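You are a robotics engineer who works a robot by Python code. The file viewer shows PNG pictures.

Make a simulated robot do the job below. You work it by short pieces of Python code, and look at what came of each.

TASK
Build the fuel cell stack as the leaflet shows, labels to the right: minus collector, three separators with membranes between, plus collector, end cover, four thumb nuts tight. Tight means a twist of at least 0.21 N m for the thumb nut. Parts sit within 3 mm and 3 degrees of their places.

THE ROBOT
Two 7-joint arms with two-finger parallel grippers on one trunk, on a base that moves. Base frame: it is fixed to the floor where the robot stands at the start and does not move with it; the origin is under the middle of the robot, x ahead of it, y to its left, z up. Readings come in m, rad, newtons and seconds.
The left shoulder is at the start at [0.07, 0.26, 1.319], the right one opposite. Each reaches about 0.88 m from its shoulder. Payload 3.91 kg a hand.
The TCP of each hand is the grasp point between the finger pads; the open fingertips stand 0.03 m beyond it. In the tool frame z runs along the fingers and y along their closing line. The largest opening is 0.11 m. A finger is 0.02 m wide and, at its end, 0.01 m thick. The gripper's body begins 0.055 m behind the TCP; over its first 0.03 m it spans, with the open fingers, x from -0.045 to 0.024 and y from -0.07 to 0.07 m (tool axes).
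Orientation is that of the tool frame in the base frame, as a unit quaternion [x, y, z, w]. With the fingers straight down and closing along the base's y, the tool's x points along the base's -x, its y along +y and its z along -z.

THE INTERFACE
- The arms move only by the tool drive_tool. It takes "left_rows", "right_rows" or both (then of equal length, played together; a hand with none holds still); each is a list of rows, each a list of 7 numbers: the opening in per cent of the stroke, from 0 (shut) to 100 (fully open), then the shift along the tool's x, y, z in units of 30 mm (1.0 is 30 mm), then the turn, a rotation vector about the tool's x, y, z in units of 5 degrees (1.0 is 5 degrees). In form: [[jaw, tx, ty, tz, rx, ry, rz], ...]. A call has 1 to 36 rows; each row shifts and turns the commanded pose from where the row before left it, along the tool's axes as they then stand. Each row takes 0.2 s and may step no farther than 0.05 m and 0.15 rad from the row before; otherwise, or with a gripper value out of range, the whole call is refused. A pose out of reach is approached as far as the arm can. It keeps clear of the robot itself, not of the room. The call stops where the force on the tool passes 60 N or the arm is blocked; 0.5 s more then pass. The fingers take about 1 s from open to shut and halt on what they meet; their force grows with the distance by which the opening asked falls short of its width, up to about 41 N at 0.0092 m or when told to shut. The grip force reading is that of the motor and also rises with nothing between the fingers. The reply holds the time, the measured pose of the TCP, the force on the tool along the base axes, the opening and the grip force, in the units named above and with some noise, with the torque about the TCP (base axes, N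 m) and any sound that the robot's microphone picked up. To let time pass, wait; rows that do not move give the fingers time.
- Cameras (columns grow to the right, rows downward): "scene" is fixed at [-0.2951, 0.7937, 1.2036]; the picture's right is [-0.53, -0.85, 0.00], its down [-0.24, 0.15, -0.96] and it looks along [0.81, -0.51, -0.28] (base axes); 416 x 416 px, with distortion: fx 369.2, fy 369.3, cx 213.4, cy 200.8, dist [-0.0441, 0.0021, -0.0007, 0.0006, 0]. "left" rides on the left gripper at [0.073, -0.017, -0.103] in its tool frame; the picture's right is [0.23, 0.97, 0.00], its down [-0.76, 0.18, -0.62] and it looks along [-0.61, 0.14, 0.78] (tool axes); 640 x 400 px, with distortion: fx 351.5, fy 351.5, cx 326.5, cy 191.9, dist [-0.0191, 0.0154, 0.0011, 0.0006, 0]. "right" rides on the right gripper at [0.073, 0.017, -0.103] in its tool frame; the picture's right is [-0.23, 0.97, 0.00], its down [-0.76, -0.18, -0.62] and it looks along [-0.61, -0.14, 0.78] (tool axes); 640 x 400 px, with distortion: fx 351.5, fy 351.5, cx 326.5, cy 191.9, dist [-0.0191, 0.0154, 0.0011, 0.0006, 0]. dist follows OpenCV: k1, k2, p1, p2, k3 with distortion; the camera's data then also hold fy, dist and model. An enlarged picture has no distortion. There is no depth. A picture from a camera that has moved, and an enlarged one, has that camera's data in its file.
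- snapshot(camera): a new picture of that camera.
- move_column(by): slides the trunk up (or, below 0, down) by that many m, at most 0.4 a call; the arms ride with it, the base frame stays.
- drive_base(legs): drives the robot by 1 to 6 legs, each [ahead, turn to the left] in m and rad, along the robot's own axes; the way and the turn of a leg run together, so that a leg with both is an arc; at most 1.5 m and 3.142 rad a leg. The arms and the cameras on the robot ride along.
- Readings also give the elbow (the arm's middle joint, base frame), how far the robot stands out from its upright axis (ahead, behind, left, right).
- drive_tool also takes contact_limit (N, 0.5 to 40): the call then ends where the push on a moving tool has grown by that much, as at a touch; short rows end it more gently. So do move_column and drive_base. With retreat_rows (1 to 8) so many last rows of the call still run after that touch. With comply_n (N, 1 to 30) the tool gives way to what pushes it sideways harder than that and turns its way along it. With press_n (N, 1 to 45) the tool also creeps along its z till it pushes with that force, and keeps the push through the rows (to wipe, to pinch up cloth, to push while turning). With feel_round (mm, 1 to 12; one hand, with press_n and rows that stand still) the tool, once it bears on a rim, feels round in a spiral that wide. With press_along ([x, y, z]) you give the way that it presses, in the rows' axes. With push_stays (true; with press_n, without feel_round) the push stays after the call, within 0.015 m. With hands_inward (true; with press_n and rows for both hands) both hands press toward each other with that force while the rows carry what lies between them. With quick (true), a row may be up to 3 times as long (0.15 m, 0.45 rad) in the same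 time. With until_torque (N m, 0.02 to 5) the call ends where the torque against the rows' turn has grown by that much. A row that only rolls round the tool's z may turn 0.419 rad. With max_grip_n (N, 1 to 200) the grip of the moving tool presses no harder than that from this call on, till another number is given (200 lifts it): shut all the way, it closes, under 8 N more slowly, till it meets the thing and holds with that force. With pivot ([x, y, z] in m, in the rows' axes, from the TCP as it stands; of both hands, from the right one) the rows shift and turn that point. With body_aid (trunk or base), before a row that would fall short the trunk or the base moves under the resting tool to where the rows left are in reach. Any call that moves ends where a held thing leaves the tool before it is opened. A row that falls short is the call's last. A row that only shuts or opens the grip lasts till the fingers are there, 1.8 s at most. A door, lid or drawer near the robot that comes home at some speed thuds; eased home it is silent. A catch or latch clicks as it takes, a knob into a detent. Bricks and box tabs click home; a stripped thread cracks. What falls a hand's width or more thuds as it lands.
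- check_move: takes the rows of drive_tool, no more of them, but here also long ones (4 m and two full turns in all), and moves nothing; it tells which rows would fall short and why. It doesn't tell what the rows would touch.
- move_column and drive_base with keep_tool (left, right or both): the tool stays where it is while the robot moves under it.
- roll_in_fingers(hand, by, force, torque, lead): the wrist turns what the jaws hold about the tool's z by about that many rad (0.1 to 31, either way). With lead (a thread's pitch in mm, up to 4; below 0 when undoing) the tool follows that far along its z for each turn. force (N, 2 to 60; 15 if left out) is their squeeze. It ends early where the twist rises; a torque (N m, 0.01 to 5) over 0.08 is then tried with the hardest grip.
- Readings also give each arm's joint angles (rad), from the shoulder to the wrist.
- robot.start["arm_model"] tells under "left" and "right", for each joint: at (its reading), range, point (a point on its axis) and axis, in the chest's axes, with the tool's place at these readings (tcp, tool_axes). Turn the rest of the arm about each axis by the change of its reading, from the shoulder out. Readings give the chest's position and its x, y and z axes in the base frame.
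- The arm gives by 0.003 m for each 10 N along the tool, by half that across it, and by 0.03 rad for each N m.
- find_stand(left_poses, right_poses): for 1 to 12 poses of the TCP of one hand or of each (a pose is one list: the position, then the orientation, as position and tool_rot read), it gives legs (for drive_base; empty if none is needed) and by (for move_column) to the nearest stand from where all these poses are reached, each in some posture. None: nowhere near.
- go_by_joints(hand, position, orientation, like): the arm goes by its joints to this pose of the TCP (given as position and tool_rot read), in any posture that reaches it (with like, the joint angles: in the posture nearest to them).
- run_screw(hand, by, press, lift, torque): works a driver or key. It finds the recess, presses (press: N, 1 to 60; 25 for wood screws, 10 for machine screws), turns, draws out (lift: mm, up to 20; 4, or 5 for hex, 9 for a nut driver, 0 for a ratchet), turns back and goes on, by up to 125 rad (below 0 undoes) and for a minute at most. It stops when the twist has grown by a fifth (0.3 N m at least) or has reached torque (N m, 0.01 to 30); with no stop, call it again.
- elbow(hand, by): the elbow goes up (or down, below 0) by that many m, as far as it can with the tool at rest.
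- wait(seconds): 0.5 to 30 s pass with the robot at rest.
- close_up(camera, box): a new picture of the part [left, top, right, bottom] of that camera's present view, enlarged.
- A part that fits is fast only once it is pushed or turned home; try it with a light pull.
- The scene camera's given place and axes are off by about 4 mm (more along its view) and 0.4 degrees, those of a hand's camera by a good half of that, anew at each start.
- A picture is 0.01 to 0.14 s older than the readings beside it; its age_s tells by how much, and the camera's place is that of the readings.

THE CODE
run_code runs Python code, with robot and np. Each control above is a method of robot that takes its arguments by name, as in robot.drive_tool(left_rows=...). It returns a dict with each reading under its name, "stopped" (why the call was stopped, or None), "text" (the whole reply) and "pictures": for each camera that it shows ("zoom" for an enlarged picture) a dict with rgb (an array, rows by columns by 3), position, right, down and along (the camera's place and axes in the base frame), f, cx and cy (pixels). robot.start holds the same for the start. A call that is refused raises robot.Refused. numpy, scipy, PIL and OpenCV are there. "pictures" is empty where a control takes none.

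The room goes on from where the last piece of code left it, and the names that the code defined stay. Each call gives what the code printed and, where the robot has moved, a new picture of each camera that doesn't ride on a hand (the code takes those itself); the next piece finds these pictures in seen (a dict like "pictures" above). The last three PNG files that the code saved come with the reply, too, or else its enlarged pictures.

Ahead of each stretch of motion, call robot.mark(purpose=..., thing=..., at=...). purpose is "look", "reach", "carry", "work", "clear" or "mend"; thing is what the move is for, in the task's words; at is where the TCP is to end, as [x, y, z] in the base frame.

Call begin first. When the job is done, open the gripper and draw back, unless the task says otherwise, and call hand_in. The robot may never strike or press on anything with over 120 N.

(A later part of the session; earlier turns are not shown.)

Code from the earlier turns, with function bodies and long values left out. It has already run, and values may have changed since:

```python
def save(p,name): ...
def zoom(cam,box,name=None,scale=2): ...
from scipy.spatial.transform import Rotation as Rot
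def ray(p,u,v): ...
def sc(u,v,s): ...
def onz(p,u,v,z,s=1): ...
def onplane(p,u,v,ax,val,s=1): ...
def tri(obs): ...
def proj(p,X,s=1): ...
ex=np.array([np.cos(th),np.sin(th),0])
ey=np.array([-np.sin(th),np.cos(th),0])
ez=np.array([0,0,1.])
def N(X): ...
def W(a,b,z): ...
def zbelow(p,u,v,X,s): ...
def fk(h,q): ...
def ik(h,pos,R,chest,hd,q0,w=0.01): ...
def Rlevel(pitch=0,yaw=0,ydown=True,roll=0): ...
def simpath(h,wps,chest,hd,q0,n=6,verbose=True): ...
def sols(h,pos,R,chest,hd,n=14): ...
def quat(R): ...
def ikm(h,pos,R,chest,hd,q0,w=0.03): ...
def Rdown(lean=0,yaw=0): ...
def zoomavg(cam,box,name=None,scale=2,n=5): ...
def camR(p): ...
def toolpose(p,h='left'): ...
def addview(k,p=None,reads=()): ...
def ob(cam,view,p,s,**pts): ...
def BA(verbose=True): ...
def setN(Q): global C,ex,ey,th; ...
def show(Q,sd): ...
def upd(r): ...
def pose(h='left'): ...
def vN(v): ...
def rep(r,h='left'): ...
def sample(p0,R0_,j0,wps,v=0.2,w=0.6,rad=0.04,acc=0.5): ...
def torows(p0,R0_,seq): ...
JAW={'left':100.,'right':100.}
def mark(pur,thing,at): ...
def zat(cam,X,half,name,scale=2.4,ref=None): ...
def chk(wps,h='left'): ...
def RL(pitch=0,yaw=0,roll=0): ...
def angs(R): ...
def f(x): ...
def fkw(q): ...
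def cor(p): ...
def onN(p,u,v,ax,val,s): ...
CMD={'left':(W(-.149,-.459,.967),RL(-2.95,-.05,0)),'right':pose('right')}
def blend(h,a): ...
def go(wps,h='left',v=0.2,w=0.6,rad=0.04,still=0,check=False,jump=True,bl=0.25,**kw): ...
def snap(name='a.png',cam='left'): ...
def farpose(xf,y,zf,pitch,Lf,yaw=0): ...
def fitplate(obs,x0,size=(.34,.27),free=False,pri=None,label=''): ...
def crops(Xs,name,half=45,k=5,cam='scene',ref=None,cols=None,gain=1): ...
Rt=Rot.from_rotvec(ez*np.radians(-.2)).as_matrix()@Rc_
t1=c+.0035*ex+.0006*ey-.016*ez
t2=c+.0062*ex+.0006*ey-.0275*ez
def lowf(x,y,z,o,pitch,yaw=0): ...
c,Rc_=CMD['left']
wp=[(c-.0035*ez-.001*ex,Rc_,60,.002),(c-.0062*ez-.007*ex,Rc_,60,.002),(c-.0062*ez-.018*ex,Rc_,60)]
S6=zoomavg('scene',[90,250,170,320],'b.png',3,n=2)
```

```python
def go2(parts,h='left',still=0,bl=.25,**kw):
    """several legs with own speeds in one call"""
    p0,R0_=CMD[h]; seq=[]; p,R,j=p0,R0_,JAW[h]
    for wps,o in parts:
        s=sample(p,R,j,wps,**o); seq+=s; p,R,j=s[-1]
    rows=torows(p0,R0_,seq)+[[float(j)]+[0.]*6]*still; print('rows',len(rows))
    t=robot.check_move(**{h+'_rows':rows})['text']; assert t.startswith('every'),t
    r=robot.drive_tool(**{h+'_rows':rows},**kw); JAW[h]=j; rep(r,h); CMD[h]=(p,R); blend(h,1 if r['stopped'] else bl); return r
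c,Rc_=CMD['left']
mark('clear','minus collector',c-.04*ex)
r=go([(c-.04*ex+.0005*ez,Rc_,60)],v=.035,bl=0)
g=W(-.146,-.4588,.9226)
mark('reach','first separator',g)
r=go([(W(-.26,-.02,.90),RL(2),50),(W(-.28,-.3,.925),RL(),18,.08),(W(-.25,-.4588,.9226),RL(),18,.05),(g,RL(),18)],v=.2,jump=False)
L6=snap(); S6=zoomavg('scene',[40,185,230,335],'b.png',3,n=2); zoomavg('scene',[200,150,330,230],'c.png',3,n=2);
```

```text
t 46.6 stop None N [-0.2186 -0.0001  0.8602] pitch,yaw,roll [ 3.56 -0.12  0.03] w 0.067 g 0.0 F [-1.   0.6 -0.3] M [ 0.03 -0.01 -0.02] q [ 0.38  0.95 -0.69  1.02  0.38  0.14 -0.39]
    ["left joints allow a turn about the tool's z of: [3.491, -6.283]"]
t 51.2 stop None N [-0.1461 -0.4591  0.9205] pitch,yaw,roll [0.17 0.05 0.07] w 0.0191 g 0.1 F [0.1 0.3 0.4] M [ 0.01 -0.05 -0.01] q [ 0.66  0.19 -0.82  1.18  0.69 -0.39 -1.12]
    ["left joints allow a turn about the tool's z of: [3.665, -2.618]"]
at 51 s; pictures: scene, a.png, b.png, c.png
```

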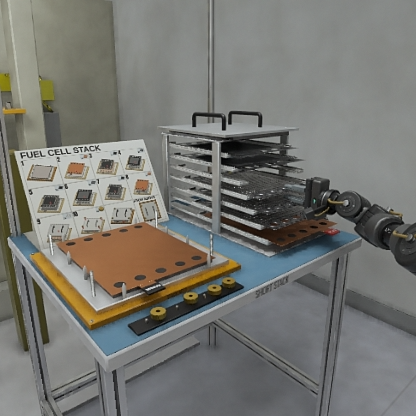

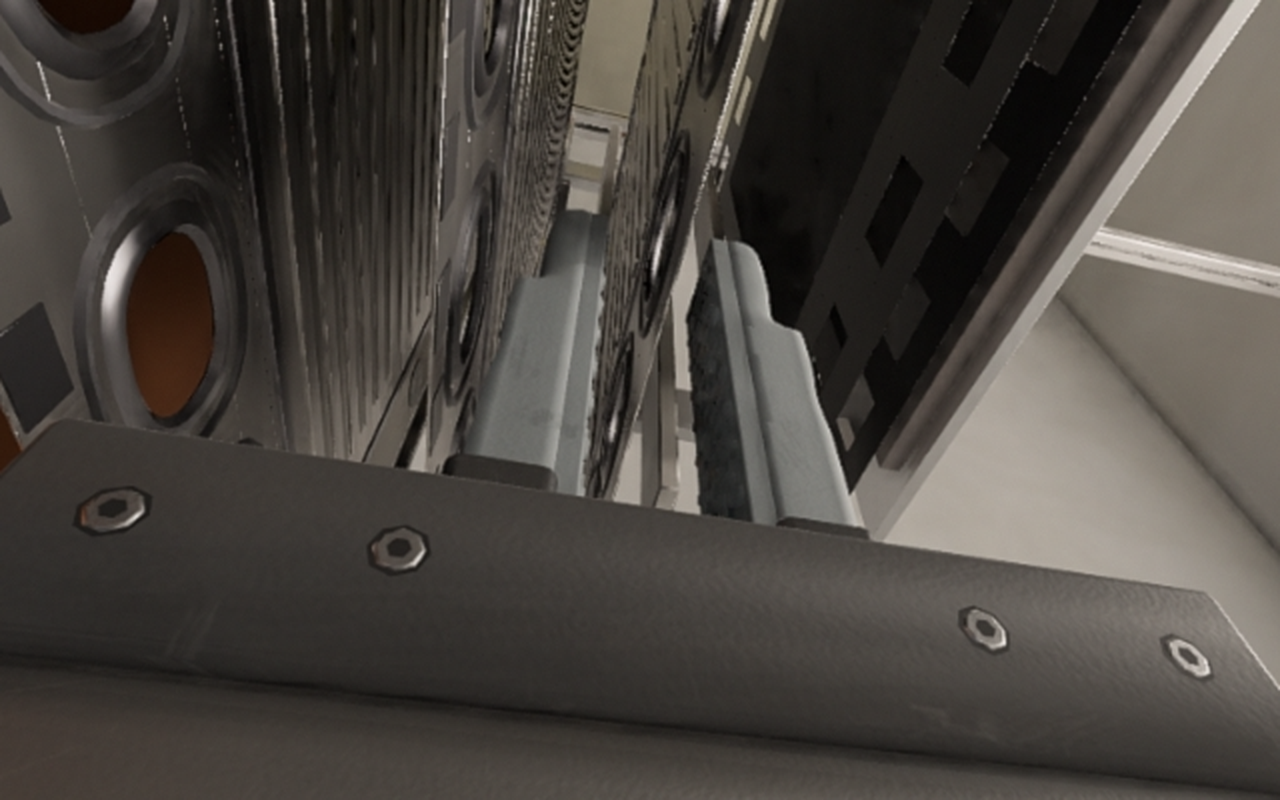

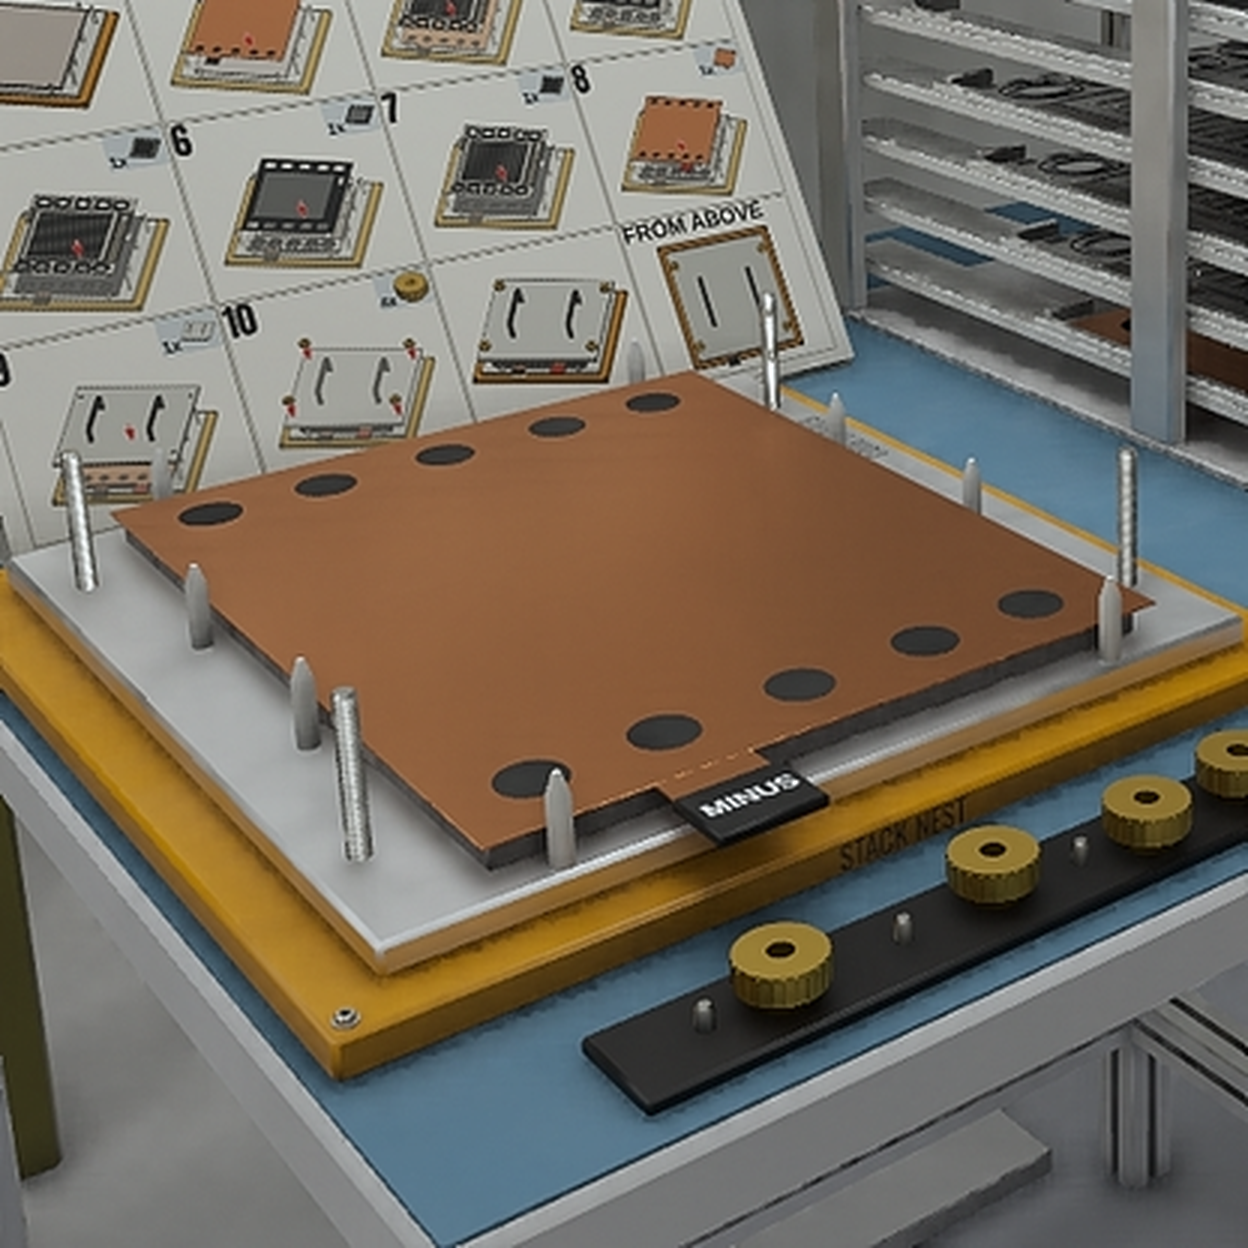

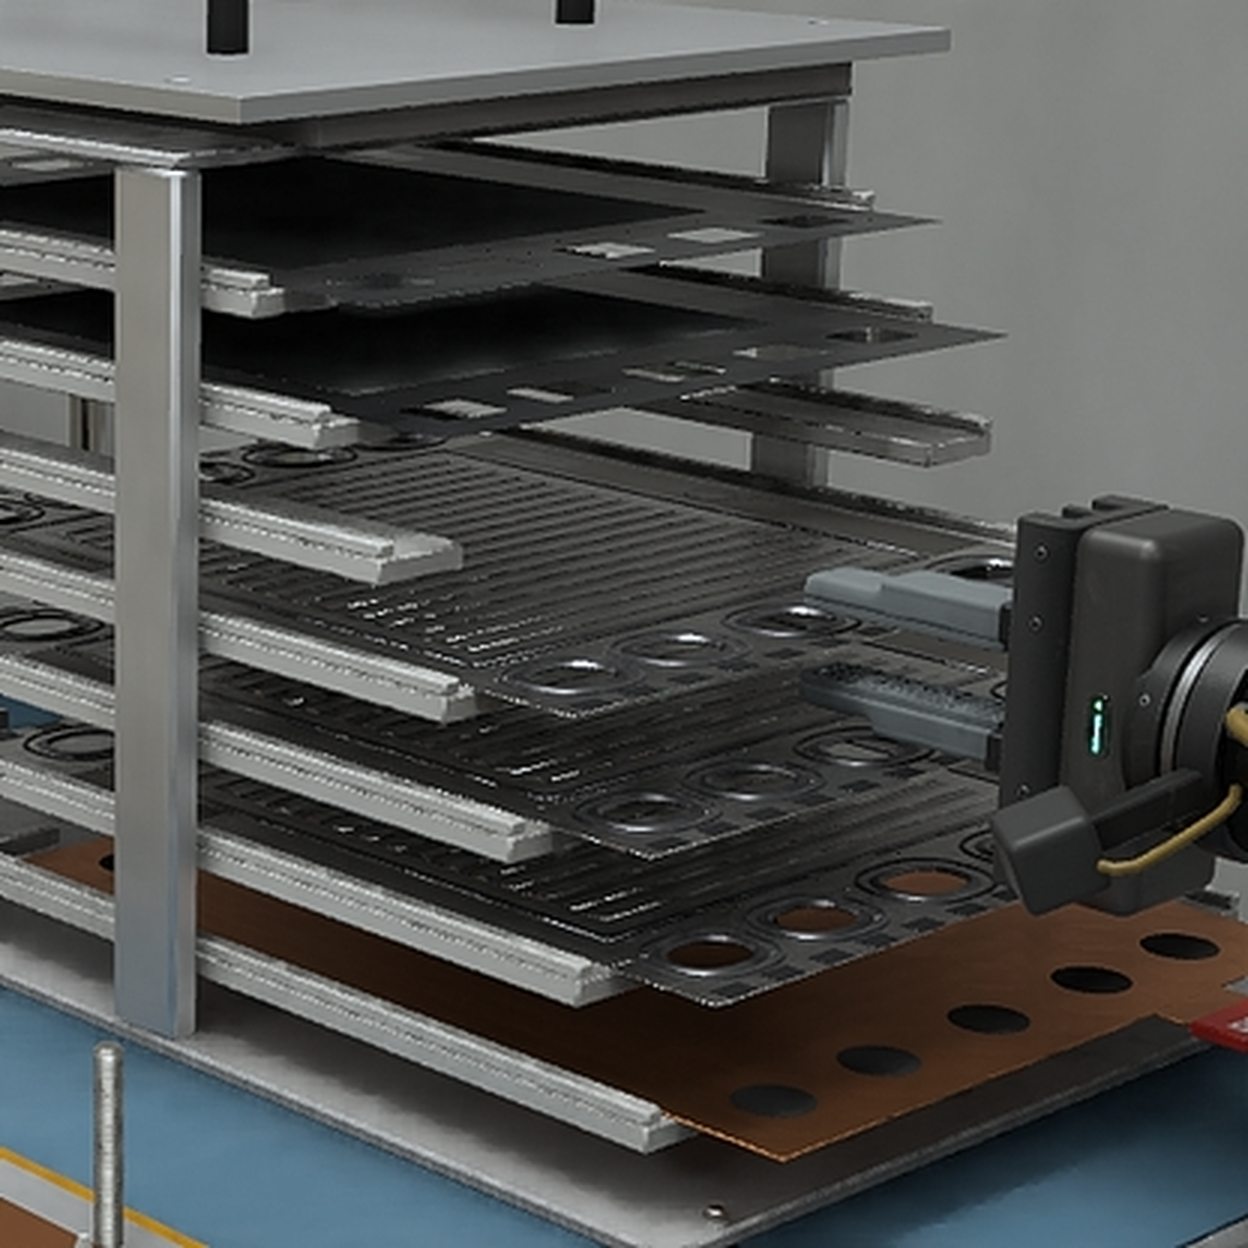

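```python
c,Rc_=CMD['left']; print(N(c))
r=go([(W(-.146,-.4588,.9228),RL(),0)],v=.1,still=1); G=pose()
mark('carry','first separator',W(-.18,0,.89))
r=go([(W(-.16,-.4588,.931),RL(-.3),0,.01),(W(-.27,-.4588,.933),RL(-.3),0)],v=.15)
L6=snap(); zoomavg('scene',[200,150,360,260],'c.png',3,n=2);
```

```text
[-0.146  -0.4589  0.9221]
t 52.0 stop None N [-0.148  -0.459   0.9235] pitch,yaw,roll [-0.05 -0.07 -0.06] w 0.0015 g 40.9 F [-1.1  0.4  3.5] M [ 0.03 -0.01  0.06] q [ 0.66  0.19 -0.82  1.18  0.69 -0.39 -1.13]
    ["left joints allow a turn about the tool's z of: [3.665, -2.618]"]
t 53.7 stop None N [-0.2708 -0.4588  0.9322] pitch,yaw,roll [ 0.13 -0.01 -0.22] w 0.0015 g 40.5 F [-0.1 -0.8 -0.5] M [-0.01  0.24  0.  ] q [ 0.44  0.27 -0.92  1.69  1.   -0.53 -1.44]
    ["left joints allow a turn about the tool's z of: [1.745, -3.491]"]
at 54 s; pictures: scene, a.png, c.png
```

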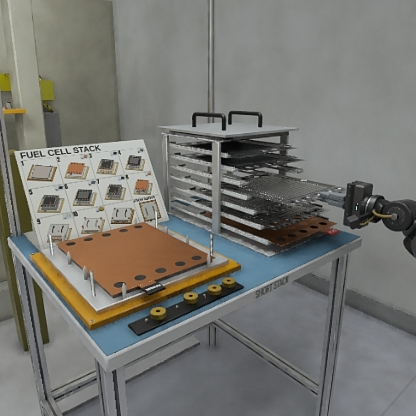

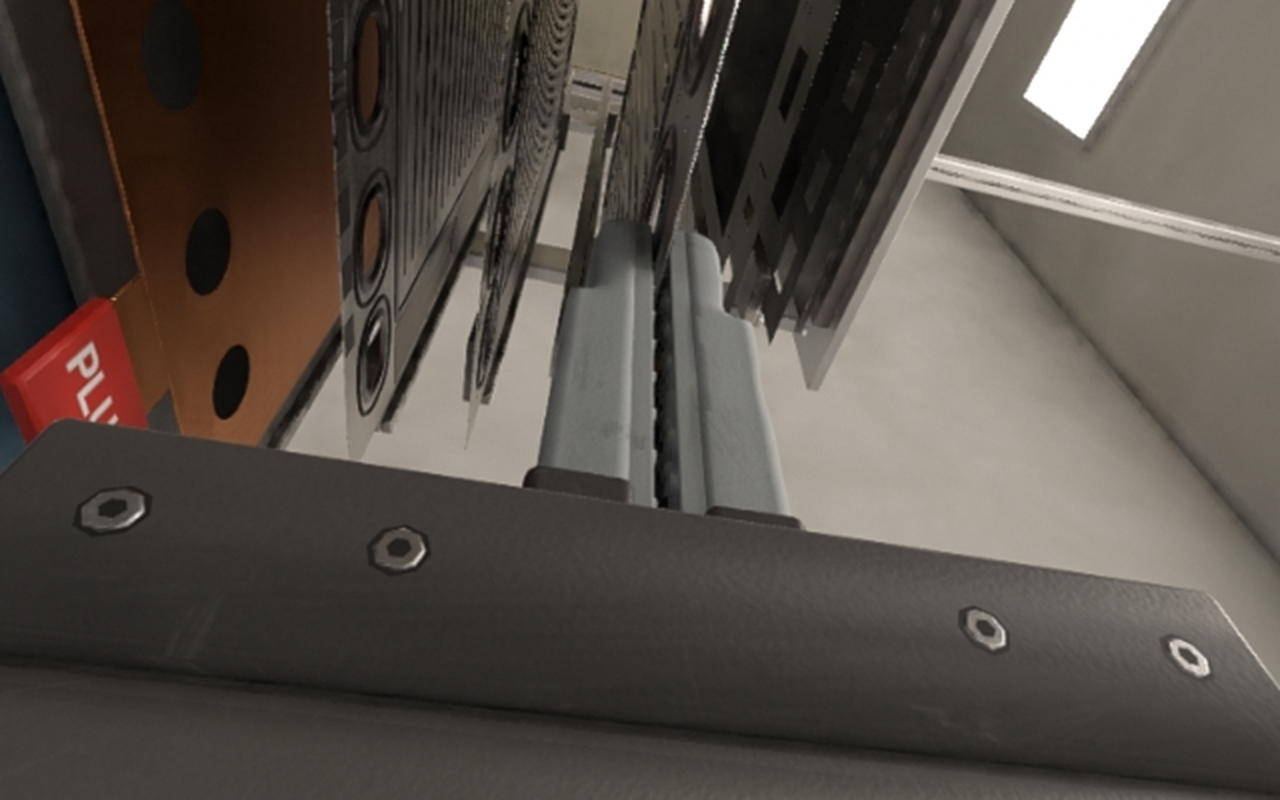

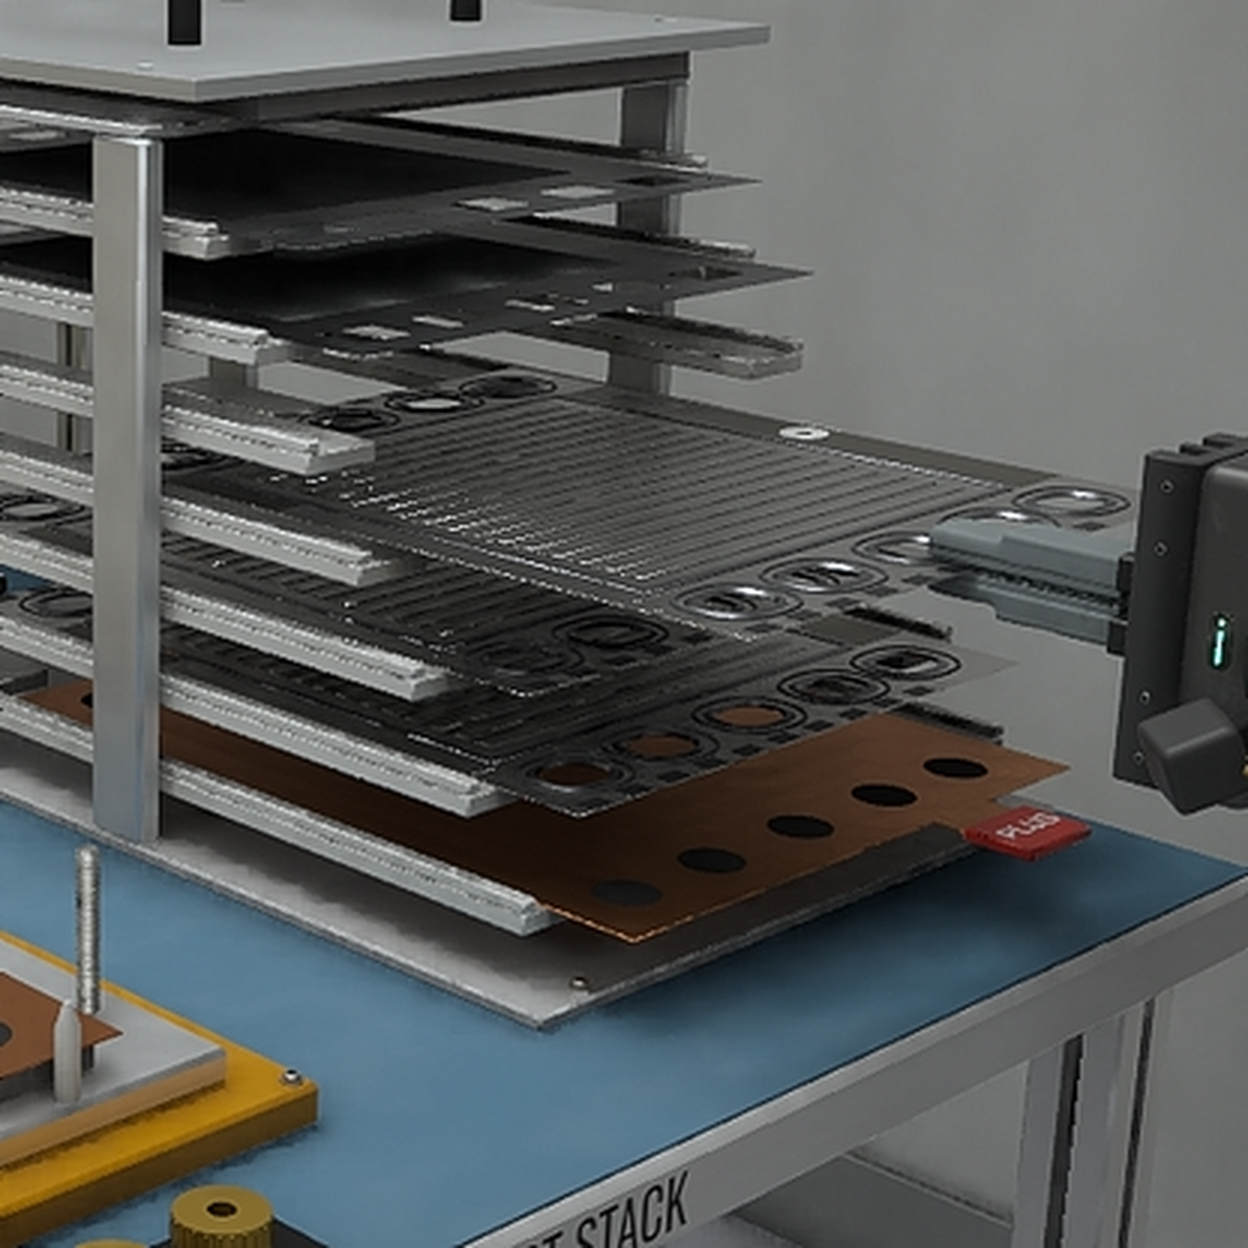

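```python
Lf=.351
hp,hR=farpose(.167,0,.846,7,Lf)
mark('carry','first separator',hp)
r=go([(W(-.475,-.4588,.934),RL(-.3),0,.06),(W(-.45,-.10,.94),RL(2),0,.12),(W(-.28,0,.925),RL(6),0,.08),(hp,hR,0)],v=.22,still=1)
def hoverlook(Lf):
    p,R=pose(); Xs=[p+R[:,2]*a+R[:,0]*b for a,b in ((Lf,.135),(Lf,-.135),(Lf-.34,.135),(Lf-.34,-.135))]; print([N(x) for x in Xs])
    cp=crops(Xs,'a.png',gain=1.3); S=zoomavg('scene',[40,160,230,330],'b.png',3,n=2); return cp,S
cp,S7=hoverlook(Lf)
```

```text
t 59.2 stop None N [-0.1793  0.0009  0.8894] pitch,yaw,roll [ 6.72 -0.04  0.09] w 0.0015 g 41.4 F [-0.2  0.1 -1.3] M [-0.01  0.25 -0.04] q [ 0.52  0.95 -0.7   0.98  0.21  0.1  -0.41]
    ["left joints allow a turn about the tool's z of: [3.491, -6.283]"]
[array([0.1694, 0.1356, 0.8485]), array([ 0.1691, -0.1344,  0.8481]), array([-0.1683,  0.1359,  0.8883]), array([-0.1685, -0.1341,  0.8879])]
at 59 s; pictures: scene, a.png, b.png
```

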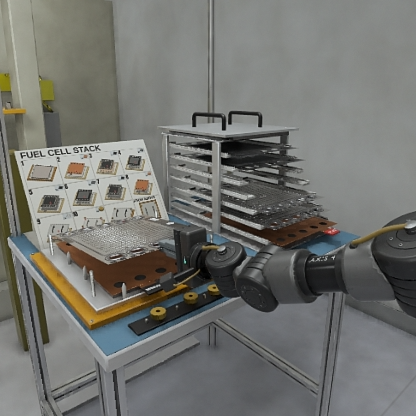

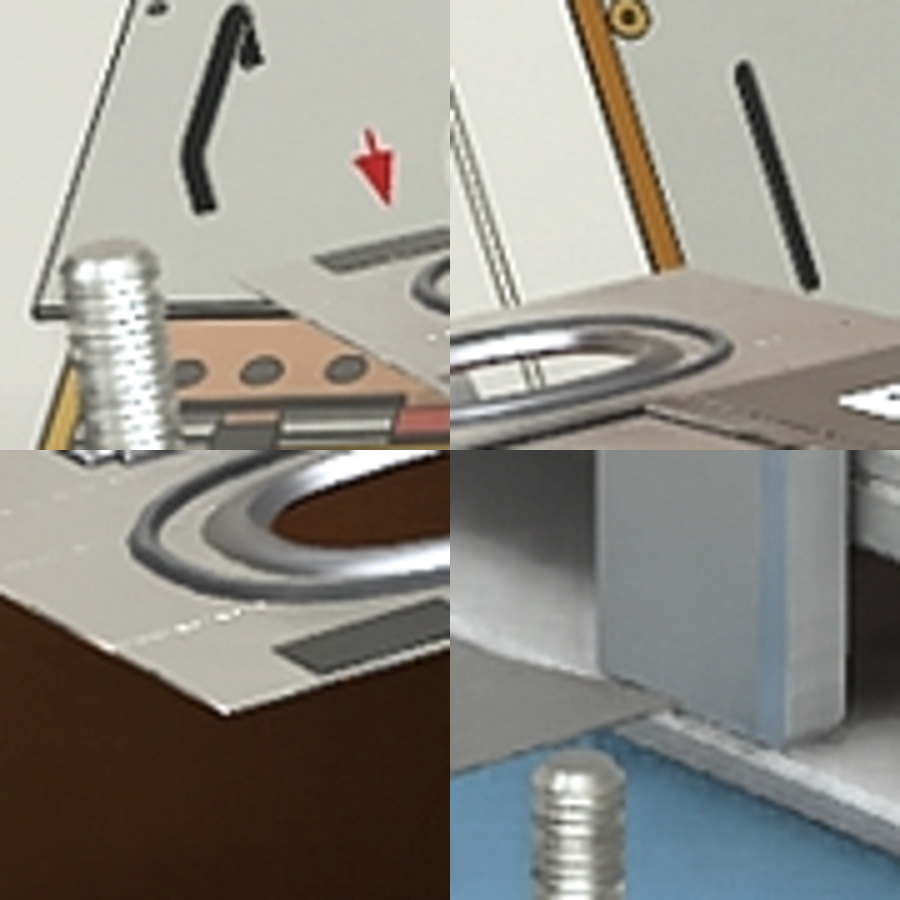

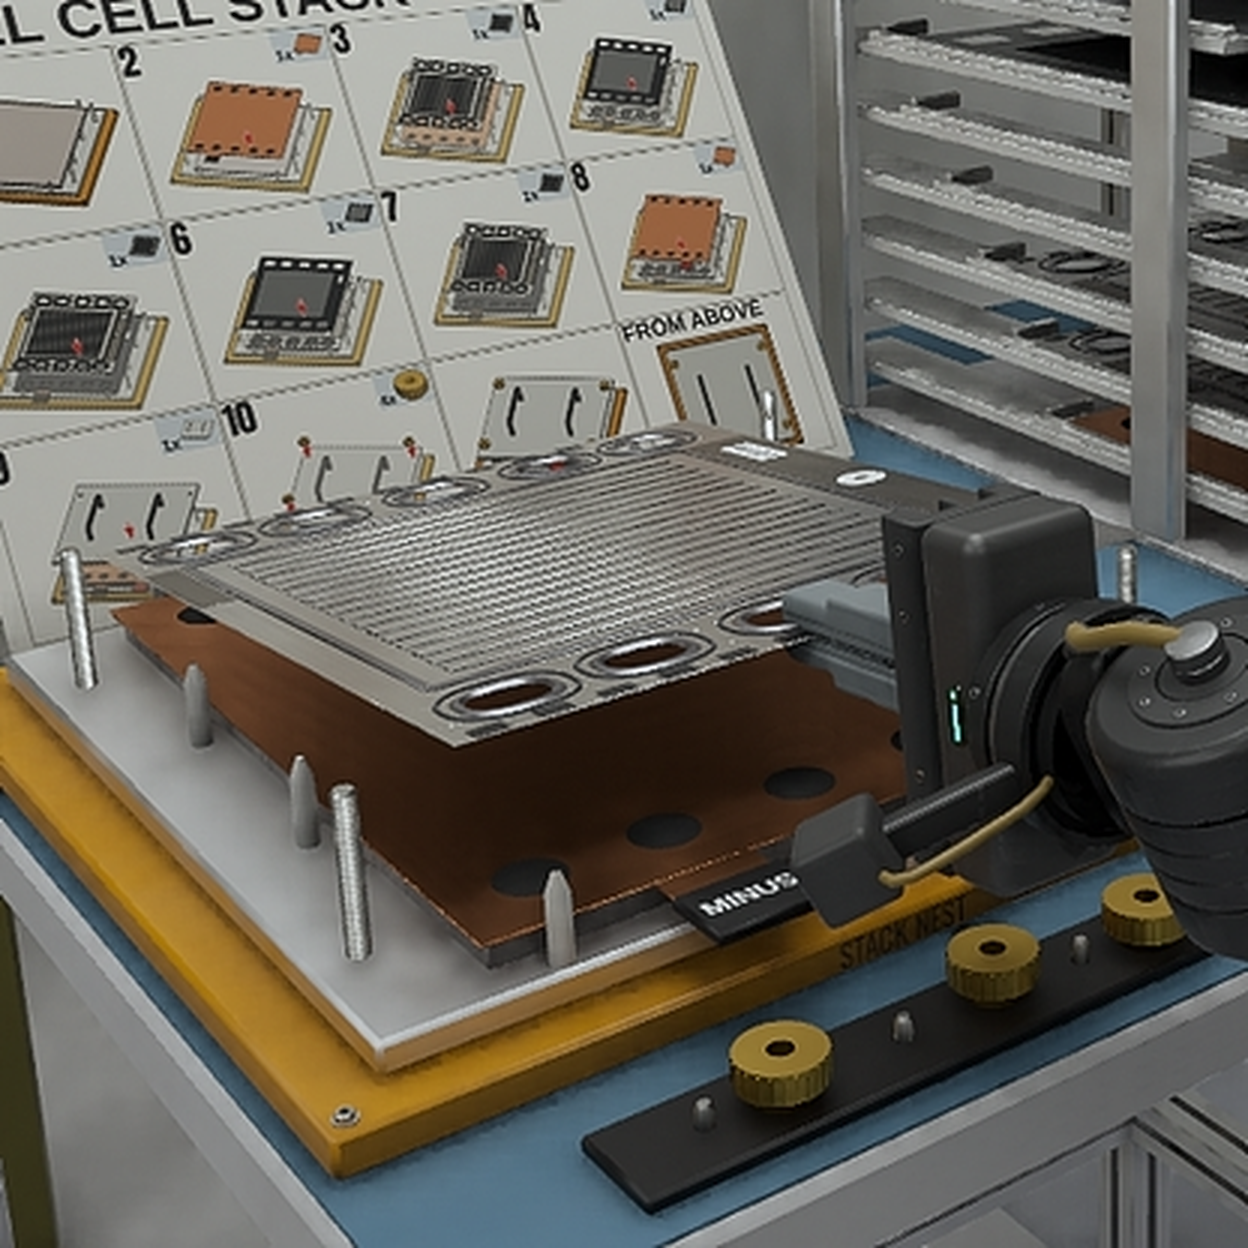

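```python
def fit4(cp,pts,x0=[0,0,.87,7,0,0],**kw):
    return fitplate([(cp[i],5,k,pts[i]) for i,k in enumerate(['FL','FR','NL','NR']) if pts[i] is not None],x0,**kw)
x=fit4(cp,[(230,270),(680,268),(226,712),(675,699)])
print(N(CMD['left'][0]),angs(CMD['left'][1]))
```

```text
centre,pitch,yaw,roll [-0.0001  0.0012  0.8652  7.0867 -0.0904  0.0534] res [-0.6  2.8  0.7 -3.1  0.1 -2.  -0.2  2.4]
    {'FL': array([0.1688, 0.1359, 0.8444]), 'FR': array([ 0.1683, -0.1341,  0.8441]), 'NL': array([-0.1686,  0.1364,  0.8863]), 'NR': array([-0.1691, -0.1336,  0.8861])}
[-0.1809  0.0002  0.8889] [ 6.93 -0.01  0.02]
at 59 s; pictures: none, as the robot has not moved
```

```python
def setdown(name,dx,dy,dz,dyaw,zfin,o=.066,Lf=.35,back=.0028):
    c,Rc_=CMD['left']; Rz=Rot.from_rotvec(ez*np.radians(dyaw)).as_matrix(); Rt=Rz@Rc_
    m=c+Rc_[:,2]*(Lf-.17); c2=m+Rz@(c-m)
    t1=c2+min(dx,dx*.5)*ex+dy*ey+dz*.3*ez; t2=c2+dx*ex+dy*ey+dz*ez; n=N(t2); a=angs(Rt)
    wp=[lowf(n[0]-back/2,n[1],n[2]-.012,.024,a[0],a[1]),lowf(n[0]-back,n[1],zfin,o,3.5,a[1])]
    mark('carry',name,wp[-1][0])
    return go2([([(t1,Rt,0),(t2,Rt,0)],dict(v=.035)),(wp,dict(v=.02,w=.1))],still=2,bl=0)
r=setdown('first separator',.001,-.001,-.0262,.05,.8336)
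L6=snap(); S6=zoomavg('scene',[40,195,170,325],'b.png',3,n=2)
```

```text
rows 16
t 62.9 stop None N [-0.1801 -0.0019  0.8664] pitch,yaw,roll [ 3.68 -0.12 -0.08] w 0.0665 g 0.2 F [ 0.7 -0.6 -0.6] M [-0.02 -0.04 -0.04] q [ 0.52  0.87 -0.69  0.85  0.28  0.21 -0.44]
    ['left_mean force: [-0.18, -0.07, -0.7]', 'right_mean force: [0.22, 0.03, 0.13]', "left joints allow a turn about the tool's z of: [3.665, -6.283]"]
at 63 s; pictures: scene, a.png, b.png
```

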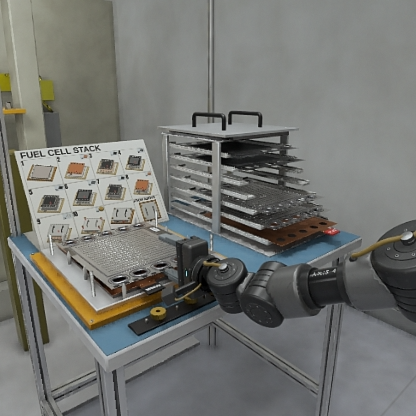

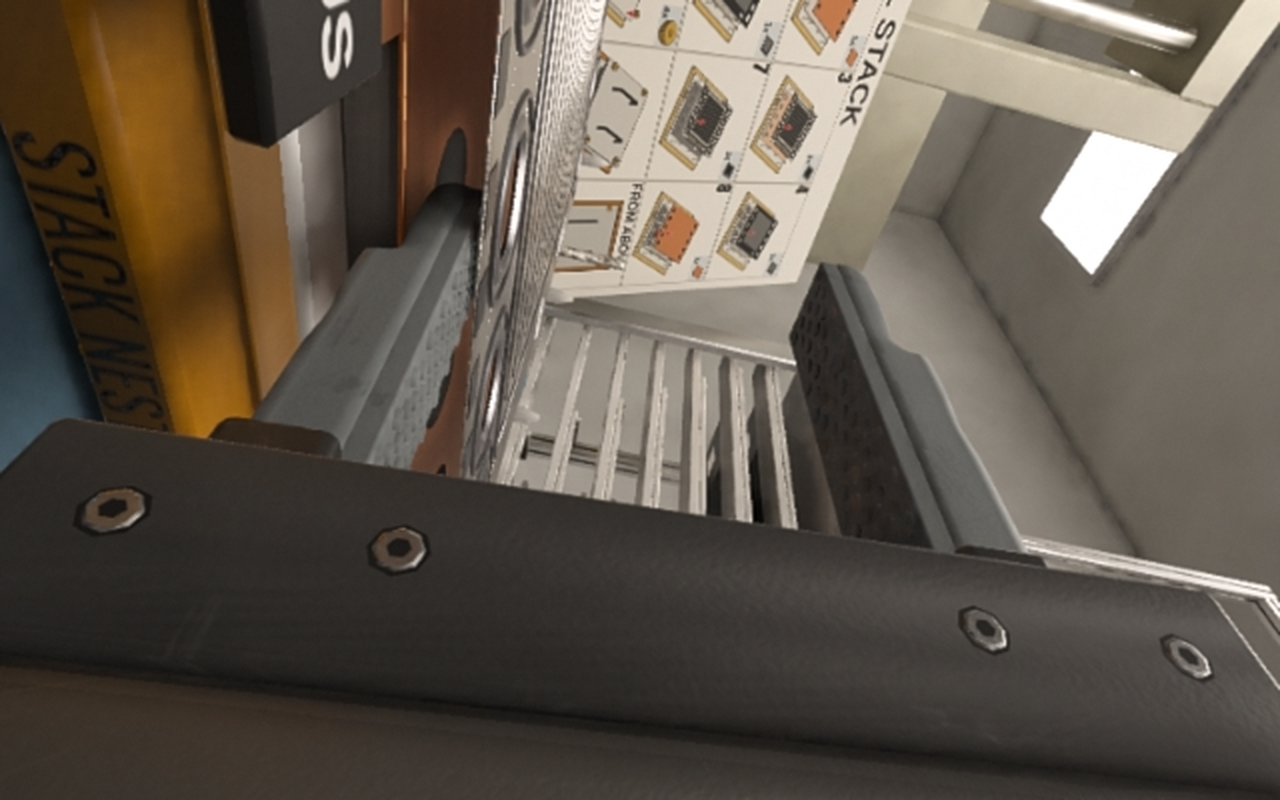

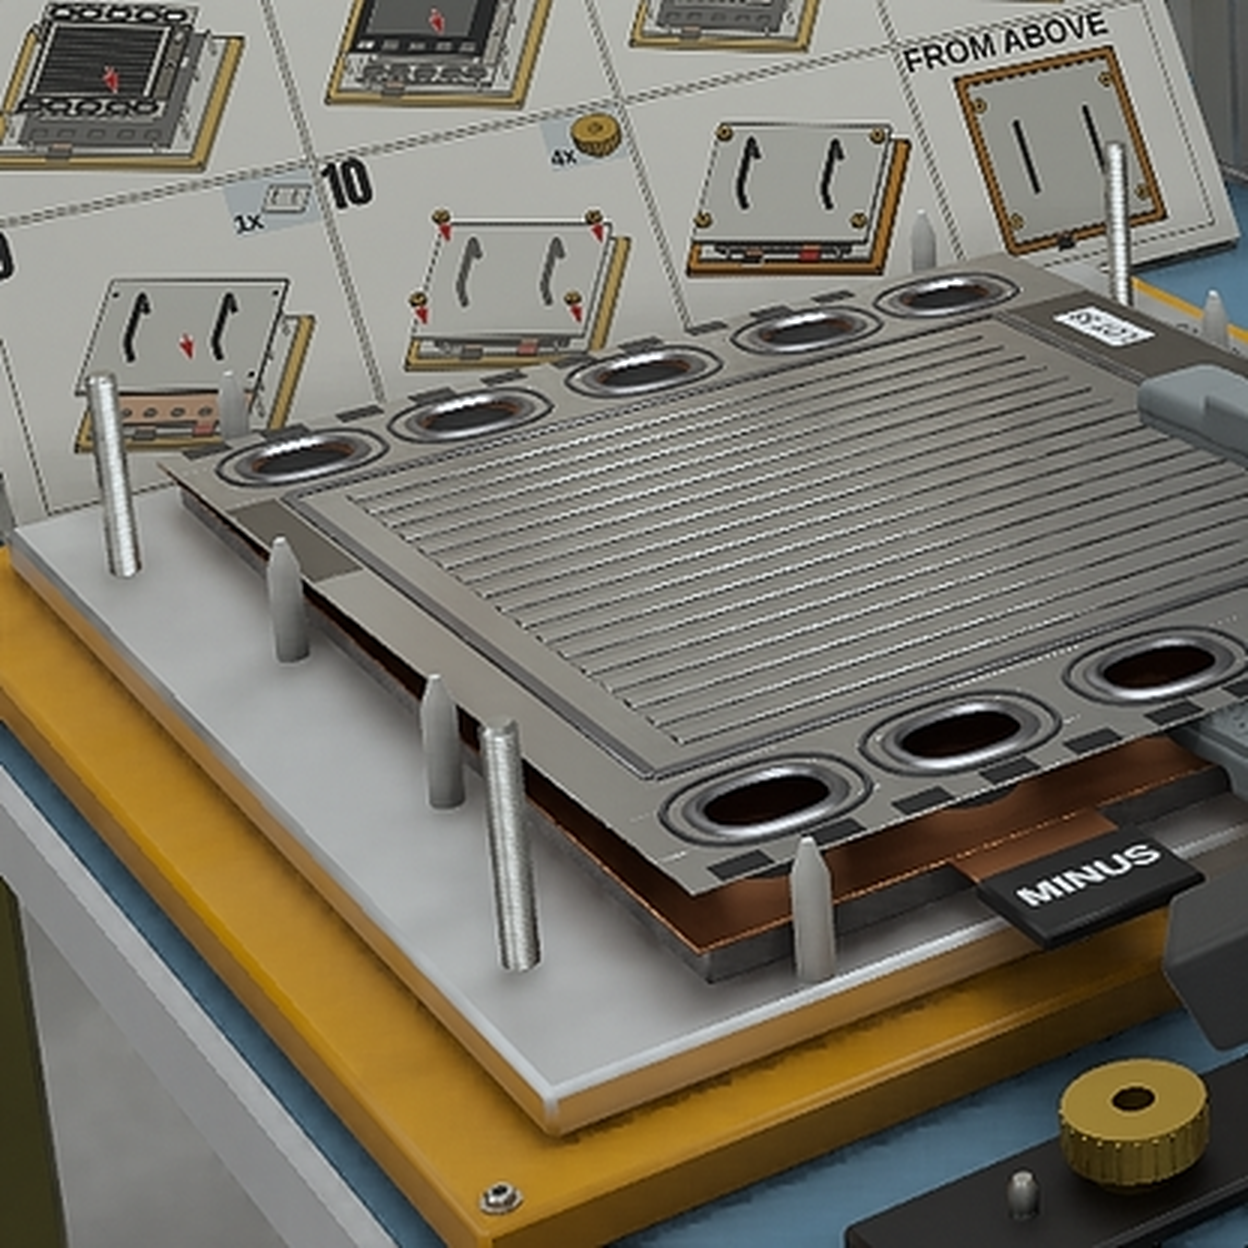

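```python
print(onN(S6,694,896,1,.135,3))
def slideout(name,d=.022,dz=.0035):
    c,Rc_=CMD['left']; j=JAW['left']
    mark('clear',name,c-(d+.008)*ex)
    return go([(c-d*ex-dz*ez,Rc_,j),(c-(d+.008)*ex-dz*ez,Rc_,j)],v=.03,bl=.15)
def toplate(name,x,y,z,yaw=0):
    g=W(x,y,z); mark('reach',name,g); xb=min(-.26,x-.11)
    return go([(W(-.255,-.02,.90),RL(2),50),(W(xb-.01,-.3,max(z-.02,min(z+.02,.91))),RL(),18,.08),(W(x-.10,y,z),RL(0,yaw),18,.05),(g,RL(0,yaw),18)],v=.22,jump=False)
r=slideout('first separator')
r=toplate('first membrane',-.094,-.463,.994)
L6=snap(); S6=zoomavg('scene',[40,185,230,335],'b.png',3,n=2); S8=zoomavg('scene',[220,125,320,195],'c.png',3,n=2);
```

```text
[-0.1725  0.135   0.8335]
t 65.0 stop None N [-0.2112 -0.0012  0.8634] pitch,yaw,roll [ 3.44 -0.12  0.13] w 0.0664 g 0.0 F [-0.3  0.2 -1.1] M [-0.02 -0.02  0.01] q [ 0.4   0.92 -0.66  1.    0.35  0.15 -0.41]
    ["left joints allow a turn about the tool's z of: [3.491, -6.283]"]
t 68.9 stop None N [-0.0952 -0.4636  0.9956] pitch,yaw,roll [-0.05 -0.3  -0.06] w 0.0196 g 0.0 F [ 0.5 -0.3 -0.5] M [ 0.03 -0.01 -0.02] q [ 0.83  0.17 -0.79  1.1   0.57 -0.47 -1.09]
    ["left joints allow a turn about the tool's z of: [4.014, -2.618]"]
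at 69 s; pictures: scene, a.png, b.png, c.png
```

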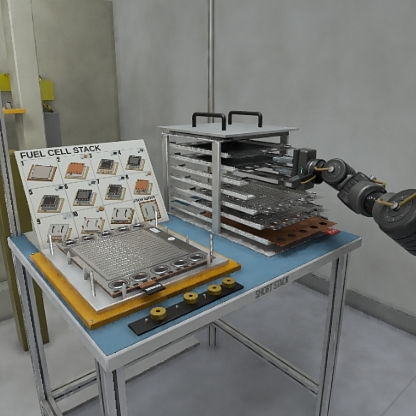

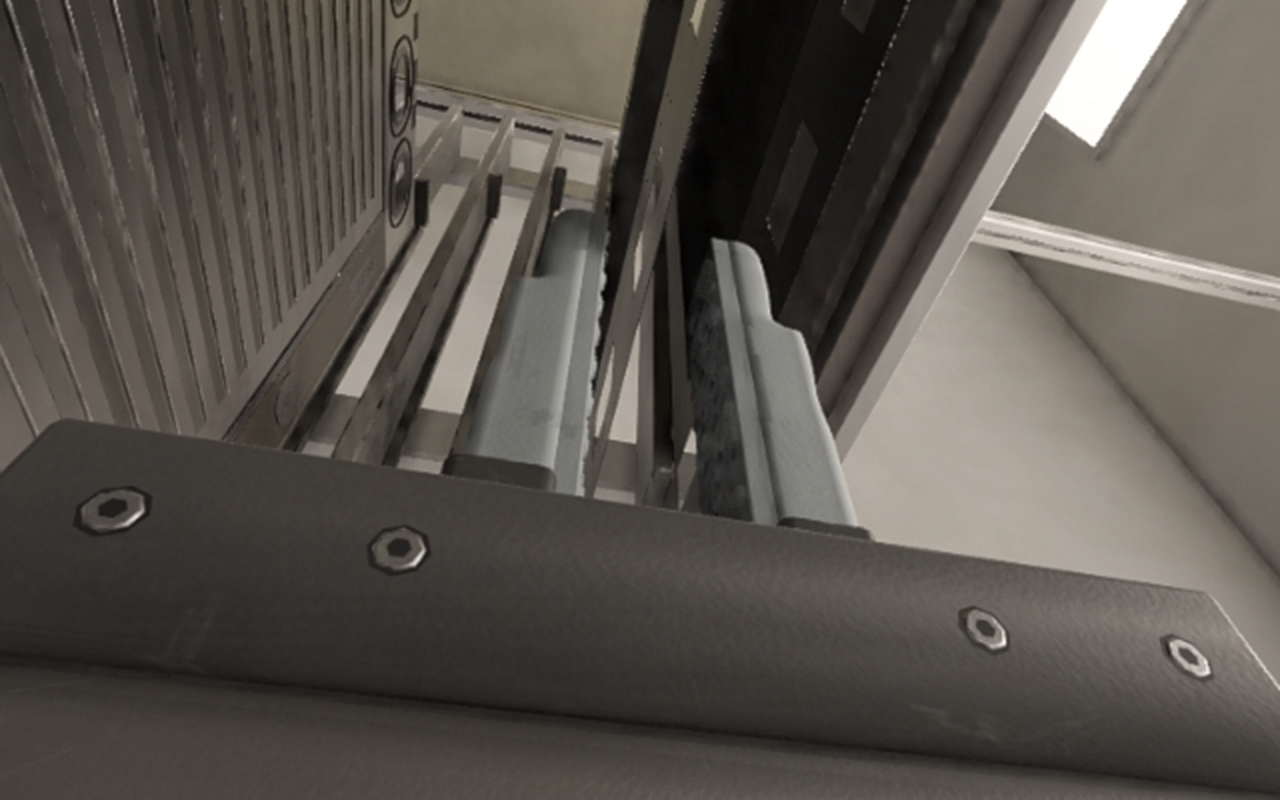

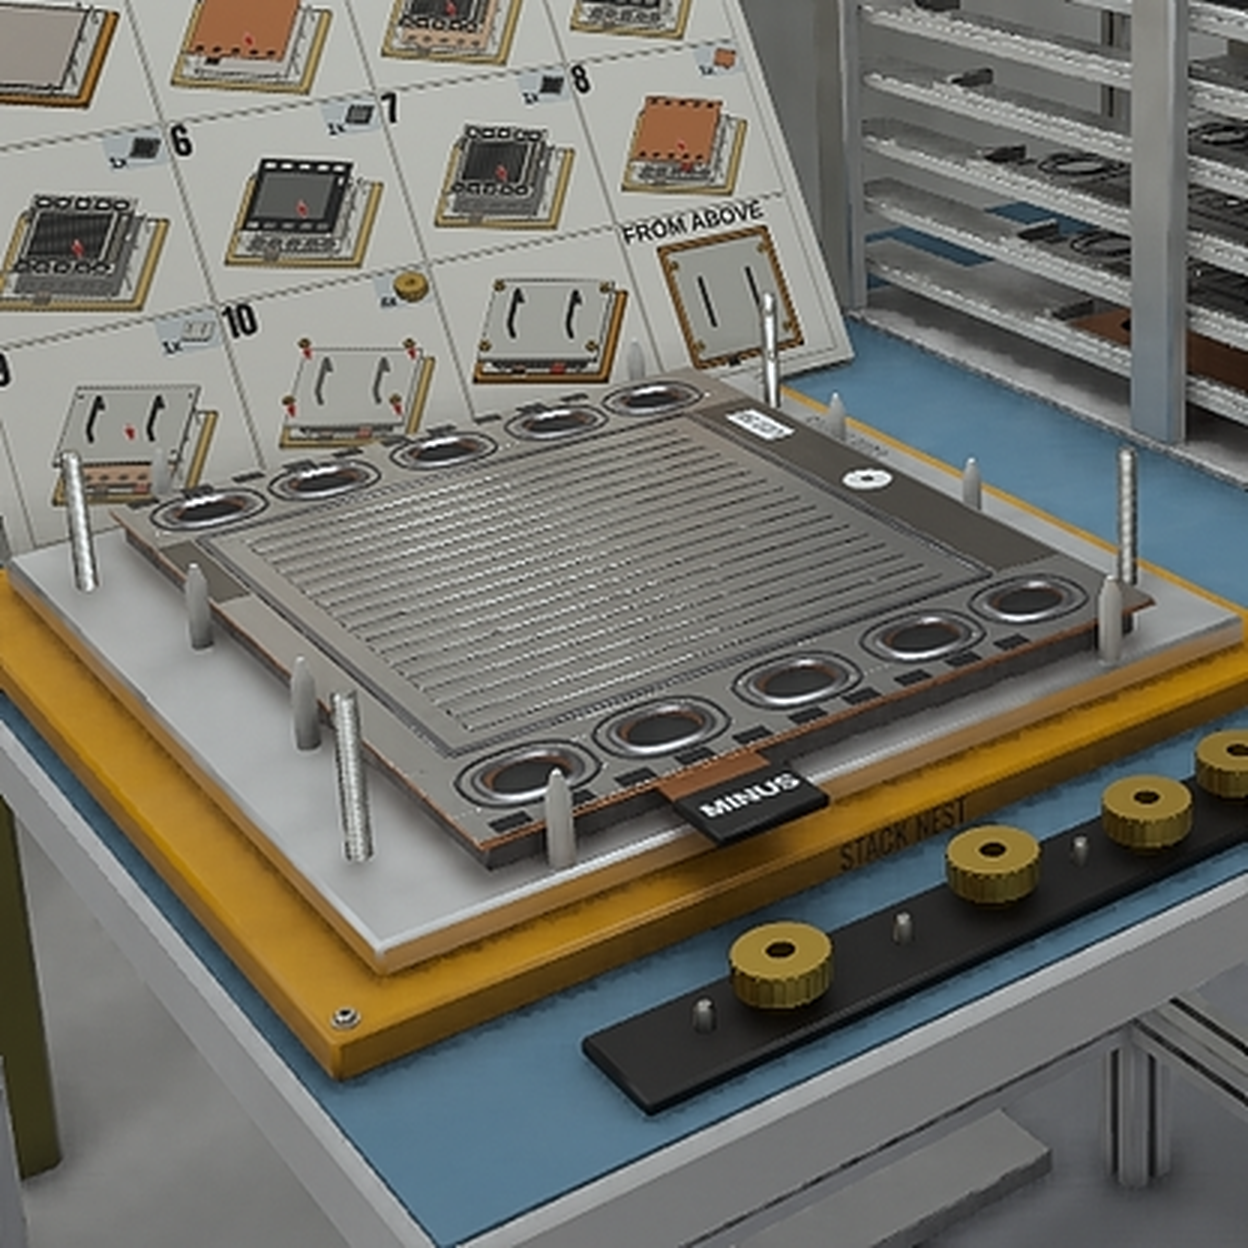

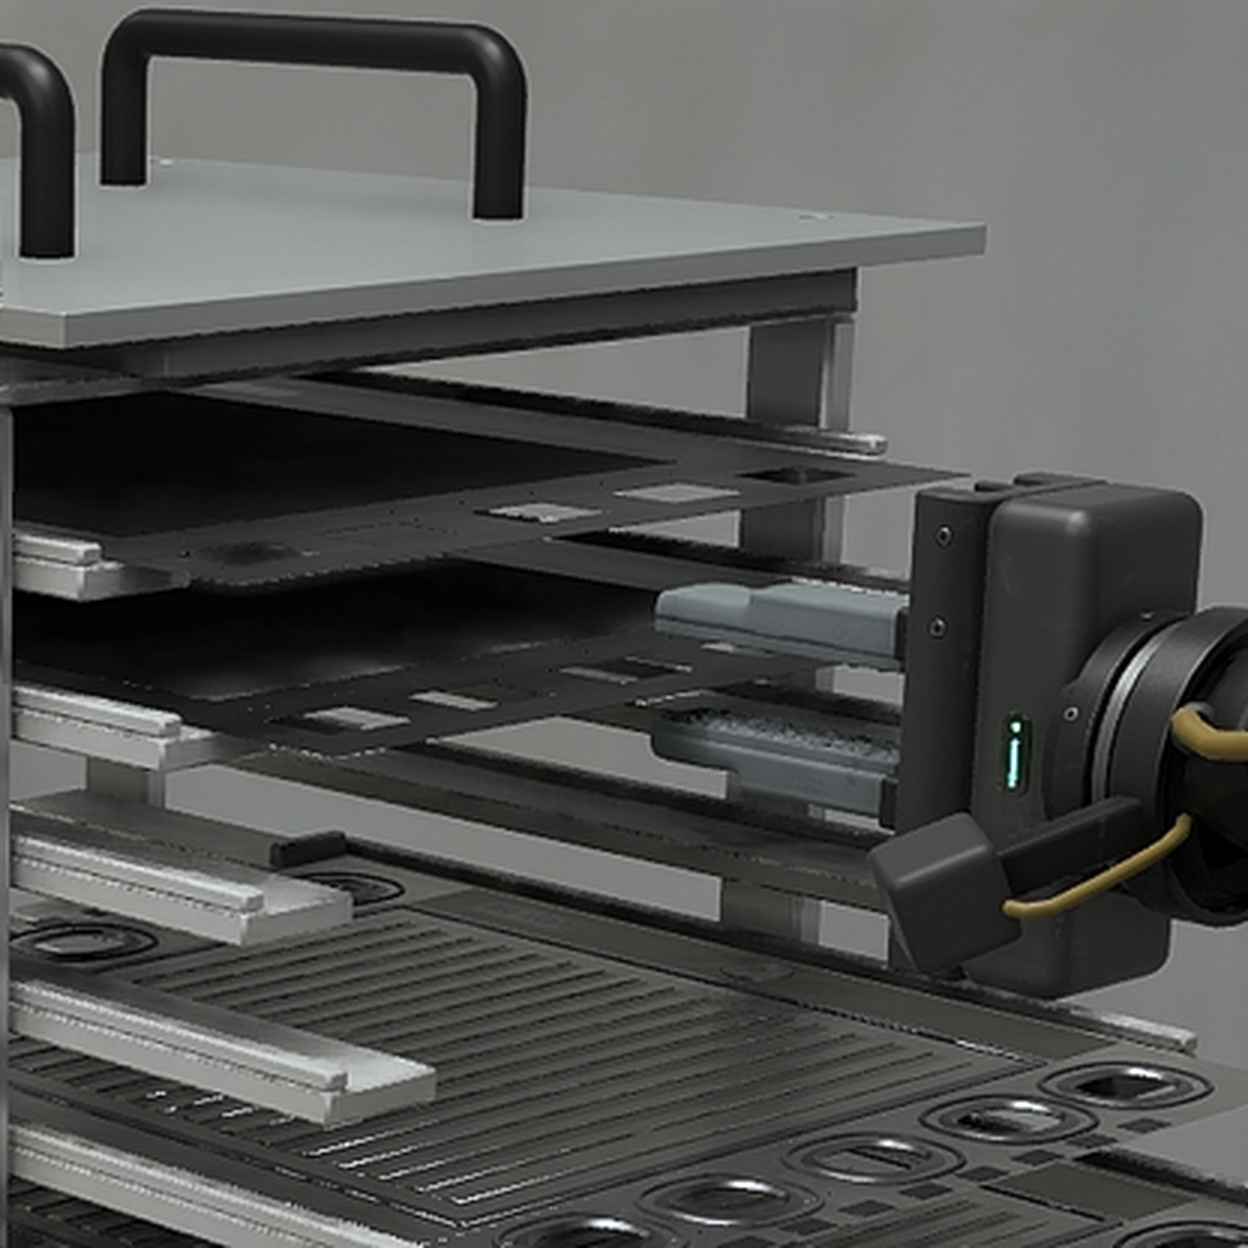

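```python
r=go([(W(-.094,-.463,.9942),RL(),0)],v=.1,still=1); G=pose()
mark('carry','first membrane',W(-.185,0,.89))
r=go([(W(-.11,-.463,1.003),RL(),0,.01),(W(-.26,-.463,1.005),RL(),0)],v=.17)
L6=snap(); zoomavg('scene',[210,120,360,230],'c.png',3,n=2);
```

```text
t 70.0 stop None N [-0.0944 -0.4628  0.9938] pitch,yaw,roll [-0.05 -0.3  -0.06] w 0.0 g 34.7 F [ 0.4  0.  -0.5] M [ 0.01 -0.03 -0.04] q [ 0.83  0.17 -0.78  1.09  0.56 -0.46 -1.09]
    ["left joints allow a turn about the tool's z of: [4.014, -2.618]"]
t 72.0 stop None N [-0.2608 -0.4642  1.0041] pitch,yaw,roll [ 0.28 -0.07  0.08] w 0.0 g 34.8 F [ 0.1 -0.1 -0.2] M [0.01 0.06 0.02] q [ 0.56  0.28 -0.93  1.8   1.06 -0.71 -1.57]
    ["left joints allow a turn about the tool's z of: [1.571, -3.316]"]
at 72 s; pictures: scene, a.png, c.png
```

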